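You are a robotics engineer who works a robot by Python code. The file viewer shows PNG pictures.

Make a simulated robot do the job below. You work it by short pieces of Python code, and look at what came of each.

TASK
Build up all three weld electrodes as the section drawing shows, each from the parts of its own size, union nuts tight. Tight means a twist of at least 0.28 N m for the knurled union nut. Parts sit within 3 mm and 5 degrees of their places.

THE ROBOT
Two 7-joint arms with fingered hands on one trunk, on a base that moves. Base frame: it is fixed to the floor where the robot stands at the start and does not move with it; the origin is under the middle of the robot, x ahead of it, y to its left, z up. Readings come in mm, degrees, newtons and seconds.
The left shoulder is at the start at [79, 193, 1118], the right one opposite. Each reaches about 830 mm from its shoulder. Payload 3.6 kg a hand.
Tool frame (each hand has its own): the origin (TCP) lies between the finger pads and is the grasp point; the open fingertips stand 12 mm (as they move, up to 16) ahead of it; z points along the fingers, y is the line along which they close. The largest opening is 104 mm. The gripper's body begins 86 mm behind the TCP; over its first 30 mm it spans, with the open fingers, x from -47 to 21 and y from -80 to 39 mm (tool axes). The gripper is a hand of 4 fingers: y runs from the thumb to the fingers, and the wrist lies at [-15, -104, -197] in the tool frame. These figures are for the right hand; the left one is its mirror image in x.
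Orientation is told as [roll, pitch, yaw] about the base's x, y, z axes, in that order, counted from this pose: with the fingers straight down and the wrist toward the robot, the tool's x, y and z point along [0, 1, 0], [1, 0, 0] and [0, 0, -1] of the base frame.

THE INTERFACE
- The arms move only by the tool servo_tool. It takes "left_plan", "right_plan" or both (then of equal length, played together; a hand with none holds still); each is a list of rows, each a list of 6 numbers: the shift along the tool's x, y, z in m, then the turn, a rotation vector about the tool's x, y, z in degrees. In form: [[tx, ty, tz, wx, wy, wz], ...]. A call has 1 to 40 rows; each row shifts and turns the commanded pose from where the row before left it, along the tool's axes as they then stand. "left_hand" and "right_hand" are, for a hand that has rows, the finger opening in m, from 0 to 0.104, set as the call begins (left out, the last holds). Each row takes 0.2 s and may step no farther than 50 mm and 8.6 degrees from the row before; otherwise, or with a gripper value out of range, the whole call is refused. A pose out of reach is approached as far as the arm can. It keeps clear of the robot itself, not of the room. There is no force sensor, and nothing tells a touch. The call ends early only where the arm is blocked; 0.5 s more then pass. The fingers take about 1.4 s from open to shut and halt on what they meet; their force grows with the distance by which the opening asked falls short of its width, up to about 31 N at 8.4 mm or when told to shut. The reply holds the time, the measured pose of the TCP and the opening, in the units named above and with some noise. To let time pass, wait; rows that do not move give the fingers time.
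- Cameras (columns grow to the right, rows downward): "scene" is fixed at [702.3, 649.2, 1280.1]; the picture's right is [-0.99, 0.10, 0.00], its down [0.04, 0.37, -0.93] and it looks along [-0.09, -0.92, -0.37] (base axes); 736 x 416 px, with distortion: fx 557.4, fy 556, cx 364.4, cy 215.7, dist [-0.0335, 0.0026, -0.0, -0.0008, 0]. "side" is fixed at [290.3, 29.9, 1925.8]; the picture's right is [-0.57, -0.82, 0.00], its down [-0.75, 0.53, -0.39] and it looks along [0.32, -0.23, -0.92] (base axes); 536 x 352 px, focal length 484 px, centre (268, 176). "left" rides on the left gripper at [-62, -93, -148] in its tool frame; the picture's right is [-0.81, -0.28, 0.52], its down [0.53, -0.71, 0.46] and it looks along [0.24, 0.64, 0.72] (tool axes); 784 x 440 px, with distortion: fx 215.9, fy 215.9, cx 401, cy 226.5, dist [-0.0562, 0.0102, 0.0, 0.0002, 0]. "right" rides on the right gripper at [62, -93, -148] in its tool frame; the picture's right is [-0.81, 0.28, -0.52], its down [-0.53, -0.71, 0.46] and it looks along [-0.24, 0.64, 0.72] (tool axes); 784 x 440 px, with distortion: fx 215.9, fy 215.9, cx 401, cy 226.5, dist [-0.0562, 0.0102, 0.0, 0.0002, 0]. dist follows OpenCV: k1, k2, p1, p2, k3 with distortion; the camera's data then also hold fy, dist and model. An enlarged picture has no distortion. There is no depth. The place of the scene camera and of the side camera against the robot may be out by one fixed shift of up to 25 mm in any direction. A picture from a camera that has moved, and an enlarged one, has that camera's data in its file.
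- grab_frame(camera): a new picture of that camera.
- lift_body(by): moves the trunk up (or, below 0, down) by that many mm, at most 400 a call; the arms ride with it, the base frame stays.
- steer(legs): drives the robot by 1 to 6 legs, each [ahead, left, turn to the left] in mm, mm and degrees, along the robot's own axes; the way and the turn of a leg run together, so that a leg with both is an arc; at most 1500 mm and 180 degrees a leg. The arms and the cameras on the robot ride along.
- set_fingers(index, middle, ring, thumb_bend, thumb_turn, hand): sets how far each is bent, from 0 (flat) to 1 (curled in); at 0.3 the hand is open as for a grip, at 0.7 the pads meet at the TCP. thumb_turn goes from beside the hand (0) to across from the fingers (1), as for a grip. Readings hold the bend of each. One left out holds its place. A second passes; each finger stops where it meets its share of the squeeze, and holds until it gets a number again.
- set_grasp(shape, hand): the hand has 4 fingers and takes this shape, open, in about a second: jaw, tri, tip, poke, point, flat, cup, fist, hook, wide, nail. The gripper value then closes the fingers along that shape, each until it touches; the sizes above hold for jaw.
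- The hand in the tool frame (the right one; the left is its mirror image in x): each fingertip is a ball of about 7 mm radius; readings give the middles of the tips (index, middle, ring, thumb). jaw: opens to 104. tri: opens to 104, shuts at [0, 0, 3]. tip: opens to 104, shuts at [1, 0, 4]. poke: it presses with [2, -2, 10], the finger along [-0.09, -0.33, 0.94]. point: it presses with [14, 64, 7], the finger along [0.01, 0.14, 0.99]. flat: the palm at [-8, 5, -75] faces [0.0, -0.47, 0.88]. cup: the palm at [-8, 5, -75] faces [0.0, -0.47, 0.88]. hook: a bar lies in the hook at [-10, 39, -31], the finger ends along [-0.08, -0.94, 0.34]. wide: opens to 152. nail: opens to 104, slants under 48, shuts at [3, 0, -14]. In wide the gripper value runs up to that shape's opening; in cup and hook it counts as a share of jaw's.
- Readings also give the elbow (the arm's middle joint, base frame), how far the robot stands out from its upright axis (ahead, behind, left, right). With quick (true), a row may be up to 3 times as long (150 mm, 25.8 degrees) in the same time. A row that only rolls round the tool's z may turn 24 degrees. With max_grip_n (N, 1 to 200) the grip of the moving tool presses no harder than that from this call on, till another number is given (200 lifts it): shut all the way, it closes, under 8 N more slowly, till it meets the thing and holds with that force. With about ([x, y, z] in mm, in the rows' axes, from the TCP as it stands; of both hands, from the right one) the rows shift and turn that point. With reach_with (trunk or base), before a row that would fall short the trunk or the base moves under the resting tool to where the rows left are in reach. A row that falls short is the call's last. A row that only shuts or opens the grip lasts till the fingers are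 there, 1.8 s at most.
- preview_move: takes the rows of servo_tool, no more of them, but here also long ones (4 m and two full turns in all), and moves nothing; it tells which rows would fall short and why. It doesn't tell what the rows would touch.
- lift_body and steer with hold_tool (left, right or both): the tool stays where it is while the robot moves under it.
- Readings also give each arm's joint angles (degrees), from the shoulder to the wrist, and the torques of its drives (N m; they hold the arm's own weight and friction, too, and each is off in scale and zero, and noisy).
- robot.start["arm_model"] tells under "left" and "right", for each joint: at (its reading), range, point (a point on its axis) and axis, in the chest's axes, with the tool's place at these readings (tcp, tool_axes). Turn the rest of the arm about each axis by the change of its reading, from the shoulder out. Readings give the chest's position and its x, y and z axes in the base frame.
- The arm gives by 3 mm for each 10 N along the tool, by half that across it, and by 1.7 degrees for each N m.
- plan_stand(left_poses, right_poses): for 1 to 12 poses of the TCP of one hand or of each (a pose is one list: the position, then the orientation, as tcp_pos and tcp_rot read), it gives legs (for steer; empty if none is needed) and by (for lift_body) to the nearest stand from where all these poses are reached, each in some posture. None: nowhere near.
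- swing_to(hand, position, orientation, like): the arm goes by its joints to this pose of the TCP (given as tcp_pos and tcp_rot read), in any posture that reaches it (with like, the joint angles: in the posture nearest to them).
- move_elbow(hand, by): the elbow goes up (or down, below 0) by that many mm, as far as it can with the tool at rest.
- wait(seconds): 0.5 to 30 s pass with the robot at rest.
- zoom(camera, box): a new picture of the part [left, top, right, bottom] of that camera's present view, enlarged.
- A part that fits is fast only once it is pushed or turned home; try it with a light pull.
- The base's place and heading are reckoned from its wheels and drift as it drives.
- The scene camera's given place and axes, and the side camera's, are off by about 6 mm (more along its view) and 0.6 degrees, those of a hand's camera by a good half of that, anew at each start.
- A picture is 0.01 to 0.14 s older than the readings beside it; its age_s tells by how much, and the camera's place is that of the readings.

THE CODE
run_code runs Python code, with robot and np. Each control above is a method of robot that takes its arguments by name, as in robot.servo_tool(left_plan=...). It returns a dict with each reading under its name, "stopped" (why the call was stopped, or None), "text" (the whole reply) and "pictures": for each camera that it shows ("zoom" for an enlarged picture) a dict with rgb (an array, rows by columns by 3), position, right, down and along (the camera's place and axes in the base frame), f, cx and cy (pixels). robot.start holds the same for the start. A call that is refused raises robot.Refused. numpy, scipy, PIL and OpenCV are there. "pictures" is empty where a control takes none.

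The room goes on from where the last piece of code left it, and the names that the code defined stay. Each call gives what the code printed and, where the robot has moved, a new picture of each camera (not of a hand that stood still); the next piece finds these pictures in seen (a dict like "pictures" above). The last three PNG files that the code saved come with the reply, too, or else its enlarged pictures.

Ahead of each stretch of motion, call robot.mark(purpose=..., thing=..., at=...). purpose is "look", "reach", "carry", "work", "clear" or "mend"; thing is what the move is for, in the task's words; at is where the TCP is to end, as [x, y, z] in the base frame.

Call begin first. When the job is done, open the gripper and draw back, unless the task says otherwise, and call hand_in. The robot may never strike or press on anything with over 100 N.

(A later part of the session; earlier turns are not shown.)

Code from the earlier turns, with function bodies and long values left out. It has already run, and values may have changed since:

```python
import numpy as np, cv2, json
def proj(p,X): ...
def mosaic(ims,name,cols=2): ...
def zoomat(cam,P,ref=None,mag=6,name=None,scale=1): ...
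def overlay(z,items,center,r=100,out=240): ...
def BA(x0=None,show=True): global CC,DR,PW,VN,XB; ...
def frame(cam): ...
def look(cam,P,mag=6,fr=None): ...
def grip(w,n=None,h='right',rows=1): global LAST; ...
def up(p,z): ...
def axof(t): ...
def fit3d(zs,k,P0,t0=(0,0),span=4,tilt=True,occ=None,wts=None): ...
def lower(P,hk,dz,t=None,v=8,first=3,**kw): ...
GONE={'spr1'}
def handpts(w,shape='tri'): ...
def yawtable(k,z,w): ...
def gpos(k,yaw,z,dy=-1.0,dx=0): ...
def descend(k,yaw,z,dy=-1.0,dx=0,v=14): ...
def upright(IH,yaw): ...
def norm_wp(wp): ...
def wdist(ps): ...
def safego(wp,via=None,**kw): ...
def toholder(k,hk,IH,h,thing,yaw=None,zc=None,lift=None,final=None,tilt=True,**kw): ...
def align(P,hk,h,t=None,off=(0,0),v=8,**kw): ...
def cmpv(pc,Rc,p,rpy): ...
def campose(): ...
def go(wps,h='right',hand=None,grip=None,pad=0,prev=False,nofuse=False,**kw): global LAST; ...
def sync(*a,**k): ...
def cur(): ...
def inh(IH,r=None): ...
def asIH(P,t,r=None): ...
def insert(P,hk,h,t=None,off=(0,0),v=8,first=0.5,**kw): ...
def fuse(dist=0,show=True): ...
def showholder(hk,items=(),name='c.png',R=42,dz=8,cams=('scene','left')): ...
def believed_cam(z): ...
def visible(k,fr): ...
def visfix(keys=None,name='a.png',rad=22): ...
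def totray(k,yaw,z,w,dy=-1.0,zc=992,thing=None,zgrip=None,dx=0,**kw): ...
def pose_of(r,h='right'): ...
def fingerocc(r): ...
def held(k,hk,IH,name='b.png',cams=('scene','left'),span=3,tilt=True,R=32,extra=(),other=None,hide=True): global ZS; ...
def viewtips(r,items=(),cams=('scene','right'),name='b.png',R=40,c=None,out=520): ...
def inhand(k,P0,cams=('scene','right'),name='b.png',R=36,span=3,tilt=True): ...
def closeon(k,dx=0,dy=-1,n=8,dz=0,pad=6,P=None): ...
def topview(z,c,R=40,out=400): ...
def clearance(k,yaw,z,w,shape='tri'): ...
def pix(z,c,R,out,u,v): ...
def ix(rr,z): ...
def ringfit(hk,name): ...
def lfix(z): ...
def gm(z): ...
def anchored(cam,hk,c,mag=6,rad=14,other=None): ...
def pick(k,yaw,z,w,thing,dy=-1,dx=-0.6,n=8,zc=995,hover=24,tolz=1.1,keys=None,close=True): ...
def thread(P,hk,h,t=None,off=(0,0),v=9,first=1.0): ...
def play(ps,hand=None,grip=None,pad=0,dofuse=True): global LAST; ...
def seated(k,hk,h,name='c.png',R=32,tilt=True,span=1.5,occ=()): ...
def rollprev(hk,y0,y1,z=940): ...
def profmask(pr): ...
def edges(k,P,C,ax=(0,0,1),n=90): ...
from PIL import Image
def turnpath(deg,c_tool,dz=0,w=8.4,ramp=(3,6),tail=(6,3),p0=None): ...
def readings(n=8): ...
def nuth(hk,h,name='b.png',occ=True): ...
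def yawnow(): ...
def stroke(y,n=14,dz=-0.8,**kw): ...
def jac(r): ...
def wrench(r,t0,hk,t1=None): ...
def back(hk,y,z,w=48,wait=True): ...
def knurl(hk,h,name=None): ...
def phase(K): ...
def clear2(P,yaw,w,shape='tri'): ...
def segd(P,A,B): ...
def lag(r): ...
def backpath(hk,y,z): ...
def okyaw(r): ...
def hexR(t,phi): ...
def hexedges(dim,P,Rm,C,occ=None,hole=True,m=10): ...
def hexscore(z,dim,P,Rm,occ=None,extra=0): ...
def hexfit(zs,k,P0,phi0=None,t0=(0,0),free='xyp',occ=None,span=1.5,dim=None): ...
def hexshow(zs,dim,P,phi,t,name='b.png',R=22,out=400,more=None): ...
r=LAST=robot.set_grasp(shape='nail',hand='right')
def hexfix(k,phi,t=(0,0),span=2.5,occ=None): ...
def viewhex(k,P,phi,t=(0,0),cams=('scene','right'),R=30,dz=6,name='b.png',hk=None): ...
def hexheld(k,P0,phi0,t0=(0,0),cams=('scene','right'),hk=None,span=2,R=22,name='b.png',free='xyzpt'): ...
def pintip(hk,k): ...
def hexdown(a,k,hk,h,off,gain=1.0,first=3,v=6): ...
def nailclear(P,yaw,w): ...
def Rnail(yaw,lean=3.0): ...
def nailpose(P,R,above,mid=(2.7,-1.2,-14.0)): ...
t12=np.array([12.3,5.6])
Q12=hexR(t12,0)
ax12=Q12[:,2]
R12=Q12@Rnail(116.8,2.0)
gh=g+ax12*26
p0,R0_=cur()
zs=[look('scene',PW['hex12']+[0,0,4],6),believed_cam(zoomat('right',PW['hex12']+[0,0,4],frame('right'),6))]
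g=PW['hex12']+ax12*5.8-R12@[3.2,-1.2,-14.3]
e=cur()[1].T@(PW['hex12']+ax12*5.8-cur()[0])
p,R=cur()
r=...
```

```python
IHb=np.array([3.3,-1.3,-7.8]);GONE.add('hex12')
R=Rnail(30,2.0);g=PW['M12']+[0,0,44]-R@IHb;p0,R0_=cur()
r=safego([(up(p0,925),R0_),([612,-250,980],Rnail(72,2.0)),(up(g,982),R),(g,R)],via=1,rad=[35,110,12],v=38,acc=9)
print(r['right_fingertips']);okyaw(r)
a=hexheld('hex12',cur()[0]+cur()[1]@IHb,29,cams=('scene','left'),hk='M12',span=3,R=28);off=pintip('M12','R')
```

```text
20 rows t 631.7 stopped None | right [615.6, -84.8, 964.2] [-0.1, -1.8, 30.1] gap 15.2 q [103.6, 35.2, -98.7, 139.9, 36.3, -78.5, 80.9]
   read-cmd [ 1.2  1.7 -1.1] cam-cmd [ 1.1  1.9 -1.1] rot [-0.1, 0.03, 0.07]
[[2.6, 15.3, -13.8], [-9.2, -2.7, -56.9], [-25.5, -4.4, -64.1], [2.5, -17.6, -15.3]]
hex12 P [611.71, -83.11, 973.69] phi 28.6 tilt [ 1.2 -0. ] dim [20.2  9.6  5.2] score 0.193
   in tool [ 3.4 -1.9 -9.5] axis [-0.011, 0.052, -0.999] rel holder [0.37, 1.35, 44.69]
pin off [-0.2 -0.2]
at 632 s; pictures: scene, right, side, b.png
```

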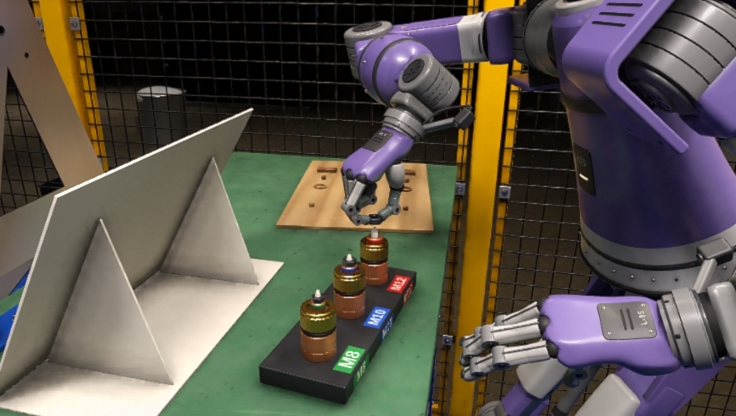

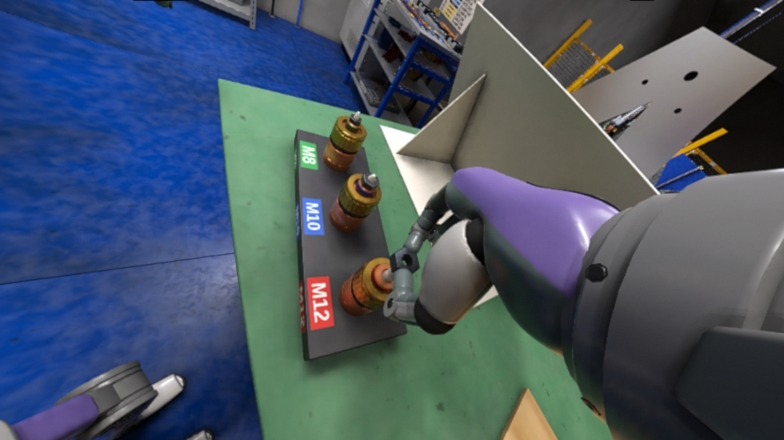

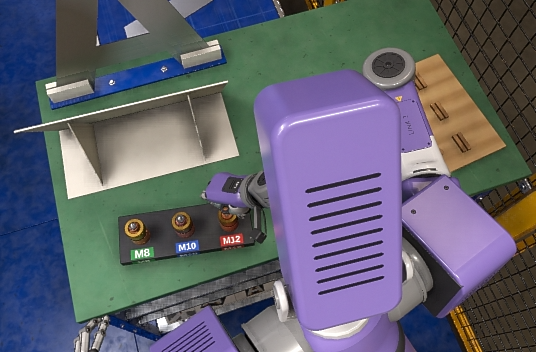

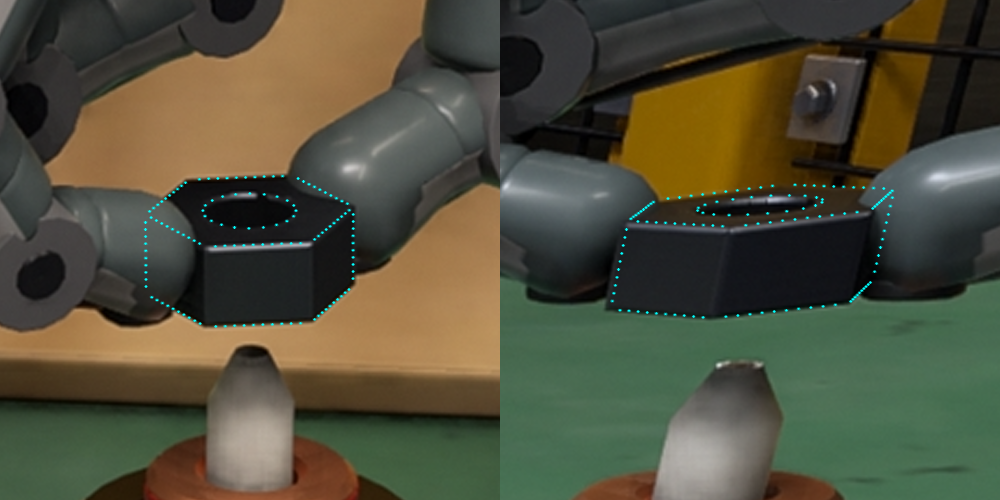

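```python
r=hexdown(a,'hex12','M12',24.3,off,gain=0,v=5);print(r['right_fingertips'])
a=hexheld('hex12',PW['M12']+[off[0],off[1],24.0],29,cams=('scene','left'),hk='M12',span=2.5,R=28,name='a.png')
e=a[0]-PW['M12']
if np.linalg.norm(e[:2])<1.6 and e[2]<27:
    robot.mark(purpose='clear',thing='M12 sample nut',at=up(cur()[0],1010).round().tolist())
    r=grip(35);a=hexheld('hex12',PW['M12']+[0,0,22.3],29,cams=('scene','left'),hk='M12',span=1.5,R=30)
```

```text
5 rows t 633.2 stopped None | right [614.4, -86.3, 944.9] [-0.1, -1.8, 30.1] gap 15.2 q [100.5, 35.7, -101.4, 138.5, 31.6, -76.7, 80.9]
   read-cmd [-0.3  0.2  1. ] cam-cmd [-0.  -0.3  1.2] rot [-0.05, -0.04, 0.03]
[[2.6, 15.3, -13.8], [-9.2, -2.7, -56.9], [-25.5, -4.4, -64.1], [2.5, -17.6, -15.3]]
hex12 P [611.38, -84.94, 952.73] phi 28.6 tilt [1.5 0.1] dim [20.2  9.6  5.2] score 0.137
   in tool [ 3.  -1.7 -8.3] axis [-0.013, 0.057, -0.998] rel holder [0.03, -0.49, 23.73]
t 634.7 stopped None | right [614.4, -86.3, 944.6] [-0.1, -1.8, 30.1] gap 35.4 q [100.4, 35.7, -101.4, 138.5, 31.5, -76.7, 80.9]
   tips [[1.6, 24.9, -13.2], [-9.0, -4.4, -48.7], [-25.2, -6.9, -56.0], [1.7, -25.8, -14.6]] [0.68, 0.93, 0.95, 0.47, 1.0] None
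hex12 P [611.53, -84.91, 951.1] phi 27.3 tilt [-0.7  1.8] dim [20.2  9.6  5.2] score 0.185
   in tool [ 2.9 -1.6 -6.7] axis [0.031, 0.039, -0.999] rel holder [0.18, -0.45, 22.1]
at 635 s; pictures: scene, right, side, a.png, b.png
```

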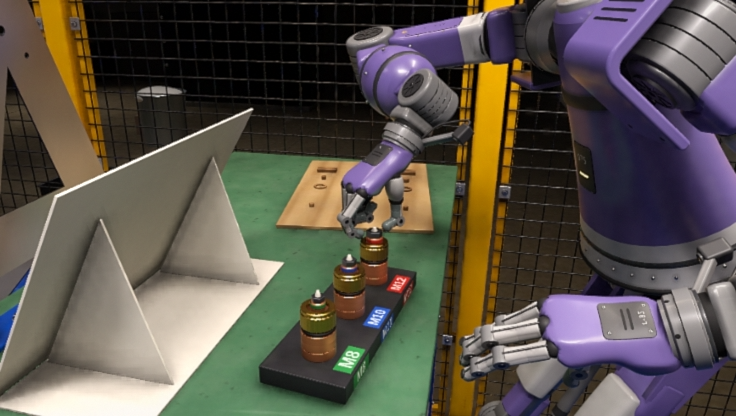

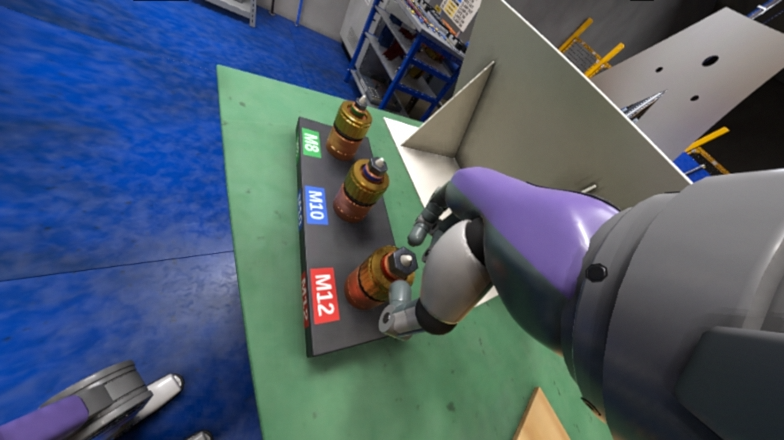

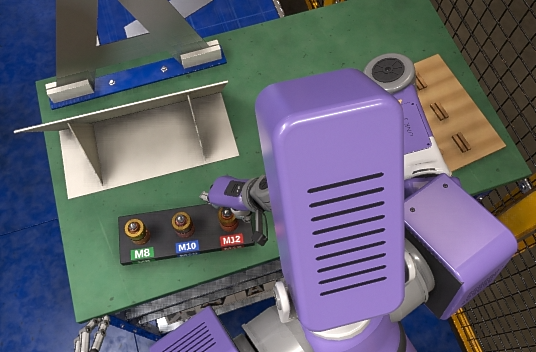

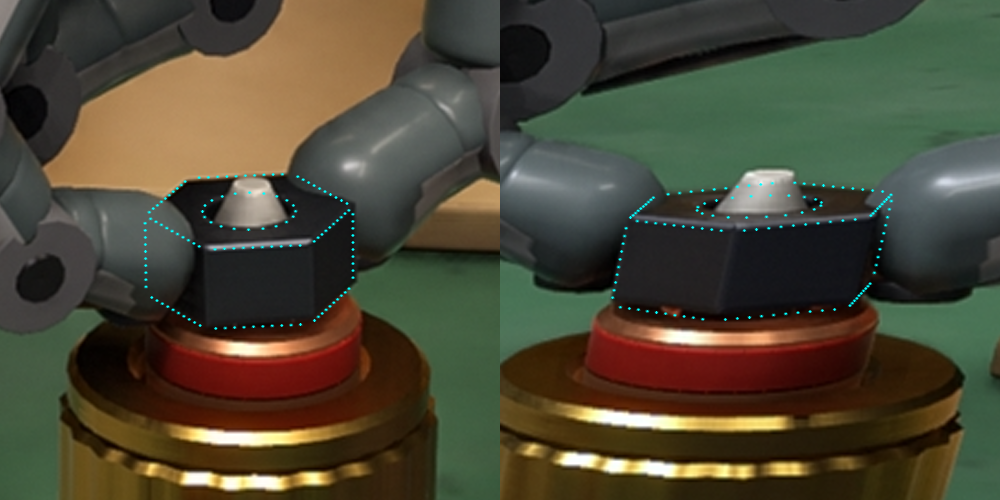

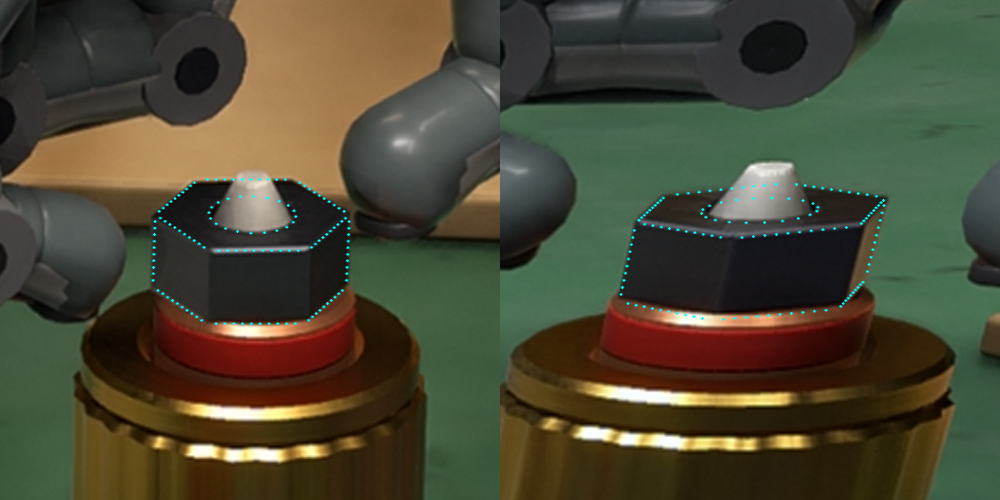

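```python
p0,R0_=cur();g=np.array([640,-205,1040.])
robot.mark(purpose='clear',thing='M12 electrode',at=g.tolist())
r=safego([(up(p0,1000),R0_),(g,58)],rad=[28],v=32)
ims=[]
for hk,k,ph0,c in(('M8','hex8',18.5,'G'),('M10','hex10',32.7,'B'),('M12','hex12',27.3,'R')):
    H=PW[hk];zs=[anchored(cam,hk,H+[0,0,8],6) for cam in('scene','left')]
    P,t,s=fit3d(zs,'nutB',H+[0,0,-8.5],span=1.5);print(hk,'union nut',(P-H).round(2).tolist(),t.round(1))
    a=hexfit(zs,k,H+[0,0,22.2],ph0,free='xyzpt',span=1);print('   hex rel',(a[0]-H).round(2).tolist());pintip(hk,c) if False else None
    for z in zs:
        cc=H+[0,0,4];ims.append(overlay(z,[],proj(z,cc),40*z['f']/((cc-z['position'])@z['along']),480))
mosaic(ims[0::2]+ims[1::2],'b.png',3)
```

```text
8 rows t 636.8 stopped None | right [639.7, -205.5, 1040.5] [0.4, 0.0, 57.9] gap 35.2 q [117.5, 66.8, -94.6, 133.9, 85.1, -52.2, 11.6]
   read-cmd [-0.3 -0.5  0.5] cam-cmd [-0.2 -1.9  0.2] rot [0.18, 0.25, -0.15]
M8 union nut [-0.02, -0.14, -8.32] [-0.   0.5]
hex8 P [698.9, 94.91, 951.25] phi 18.6 tilt [-0.7  2.2] dim [13.4  6.4  3.6] score 0.142
   hex rel [-0.33, -0.23, 22.24]
M10 union nut [0.34, -0.33, -8.43] [-0.6  0.6]
hex10 P [655.55, 4.92, 951.3] phi 32.5 tilt [-0.9  1.8] dim [16.7  8.   4.4] score 0.199
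   hex rel [0.25, -0.41, 22.3]
M12 union nut [0.03, 0.02, -8.29] [-0.1  0.4]
hex12 P [611.56, -84.74, 951.24] phi 27.7 tilt [-1.   0.4] dim [20.2  9.6  5.2] score 0.189
   hex rel [0.21, -0.29, 22.24]
at 637 s; pictures: scene, right, side, b.png
```

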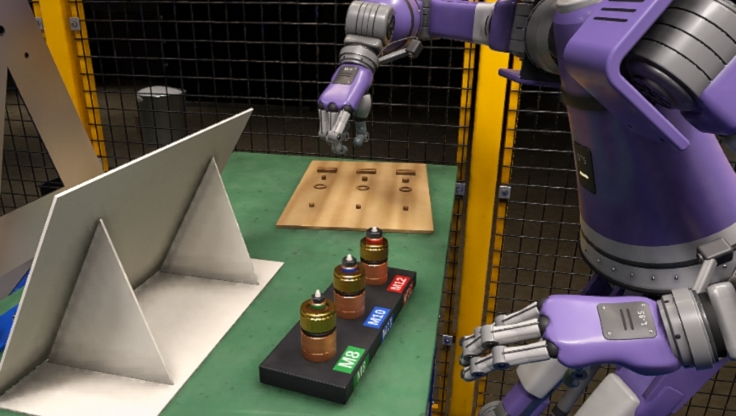

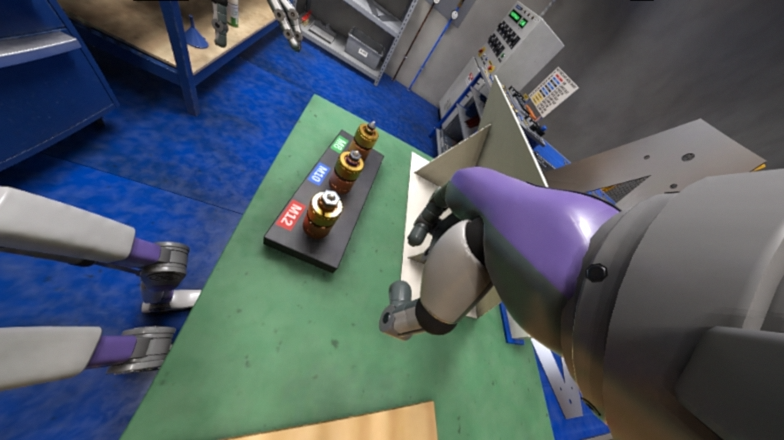

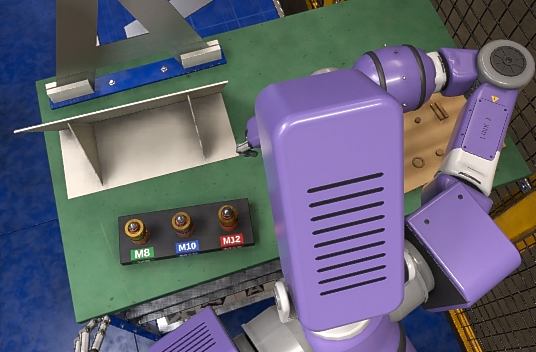

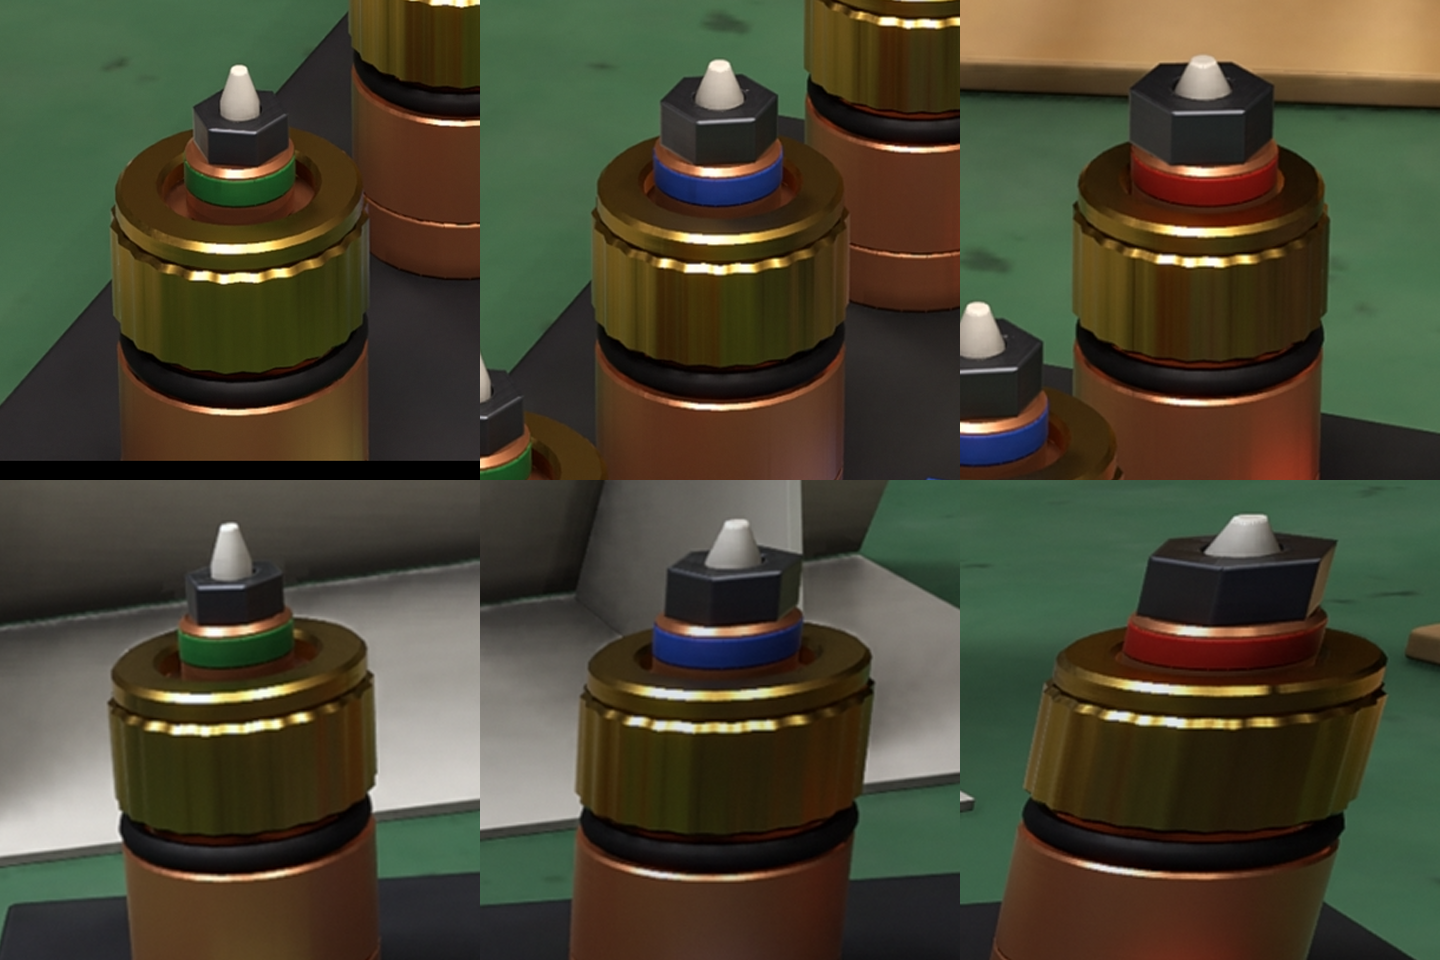

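```python
for hk,h,p_ in(('M10',-8.2,-5.2),('M8',-8.4,3.0),('M12',-8.35,5.2)):
    print(hk,'then',p_,'now',np.round(phase(knurl(hk,h)),1))
print(LAST['right_tcp_pos'],LAST['right_finger_gap'],LAST['left_tcp_pos'],LAST['left_finger_gap'])
Image.fromarray(look('scene',np.array([600,-520,860.]),3.5)['rgb']).save('b.png')
```

```text
M10 then -5.2 now [-5.2  0.6]
M8 then 3.0 now [2.5 0.7]
M12 then 5.2 now [5.5 0.6]
[639.7, -205.5, 1040.5] 35.2 [504.2, 233.0, 949.6] 103.8
at 637 s; pictures: b.png
```

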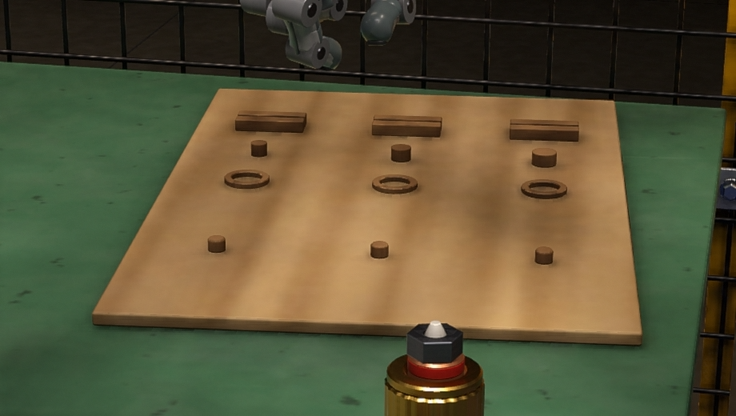

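Request:
hand_in()

```text
Handed in.
```

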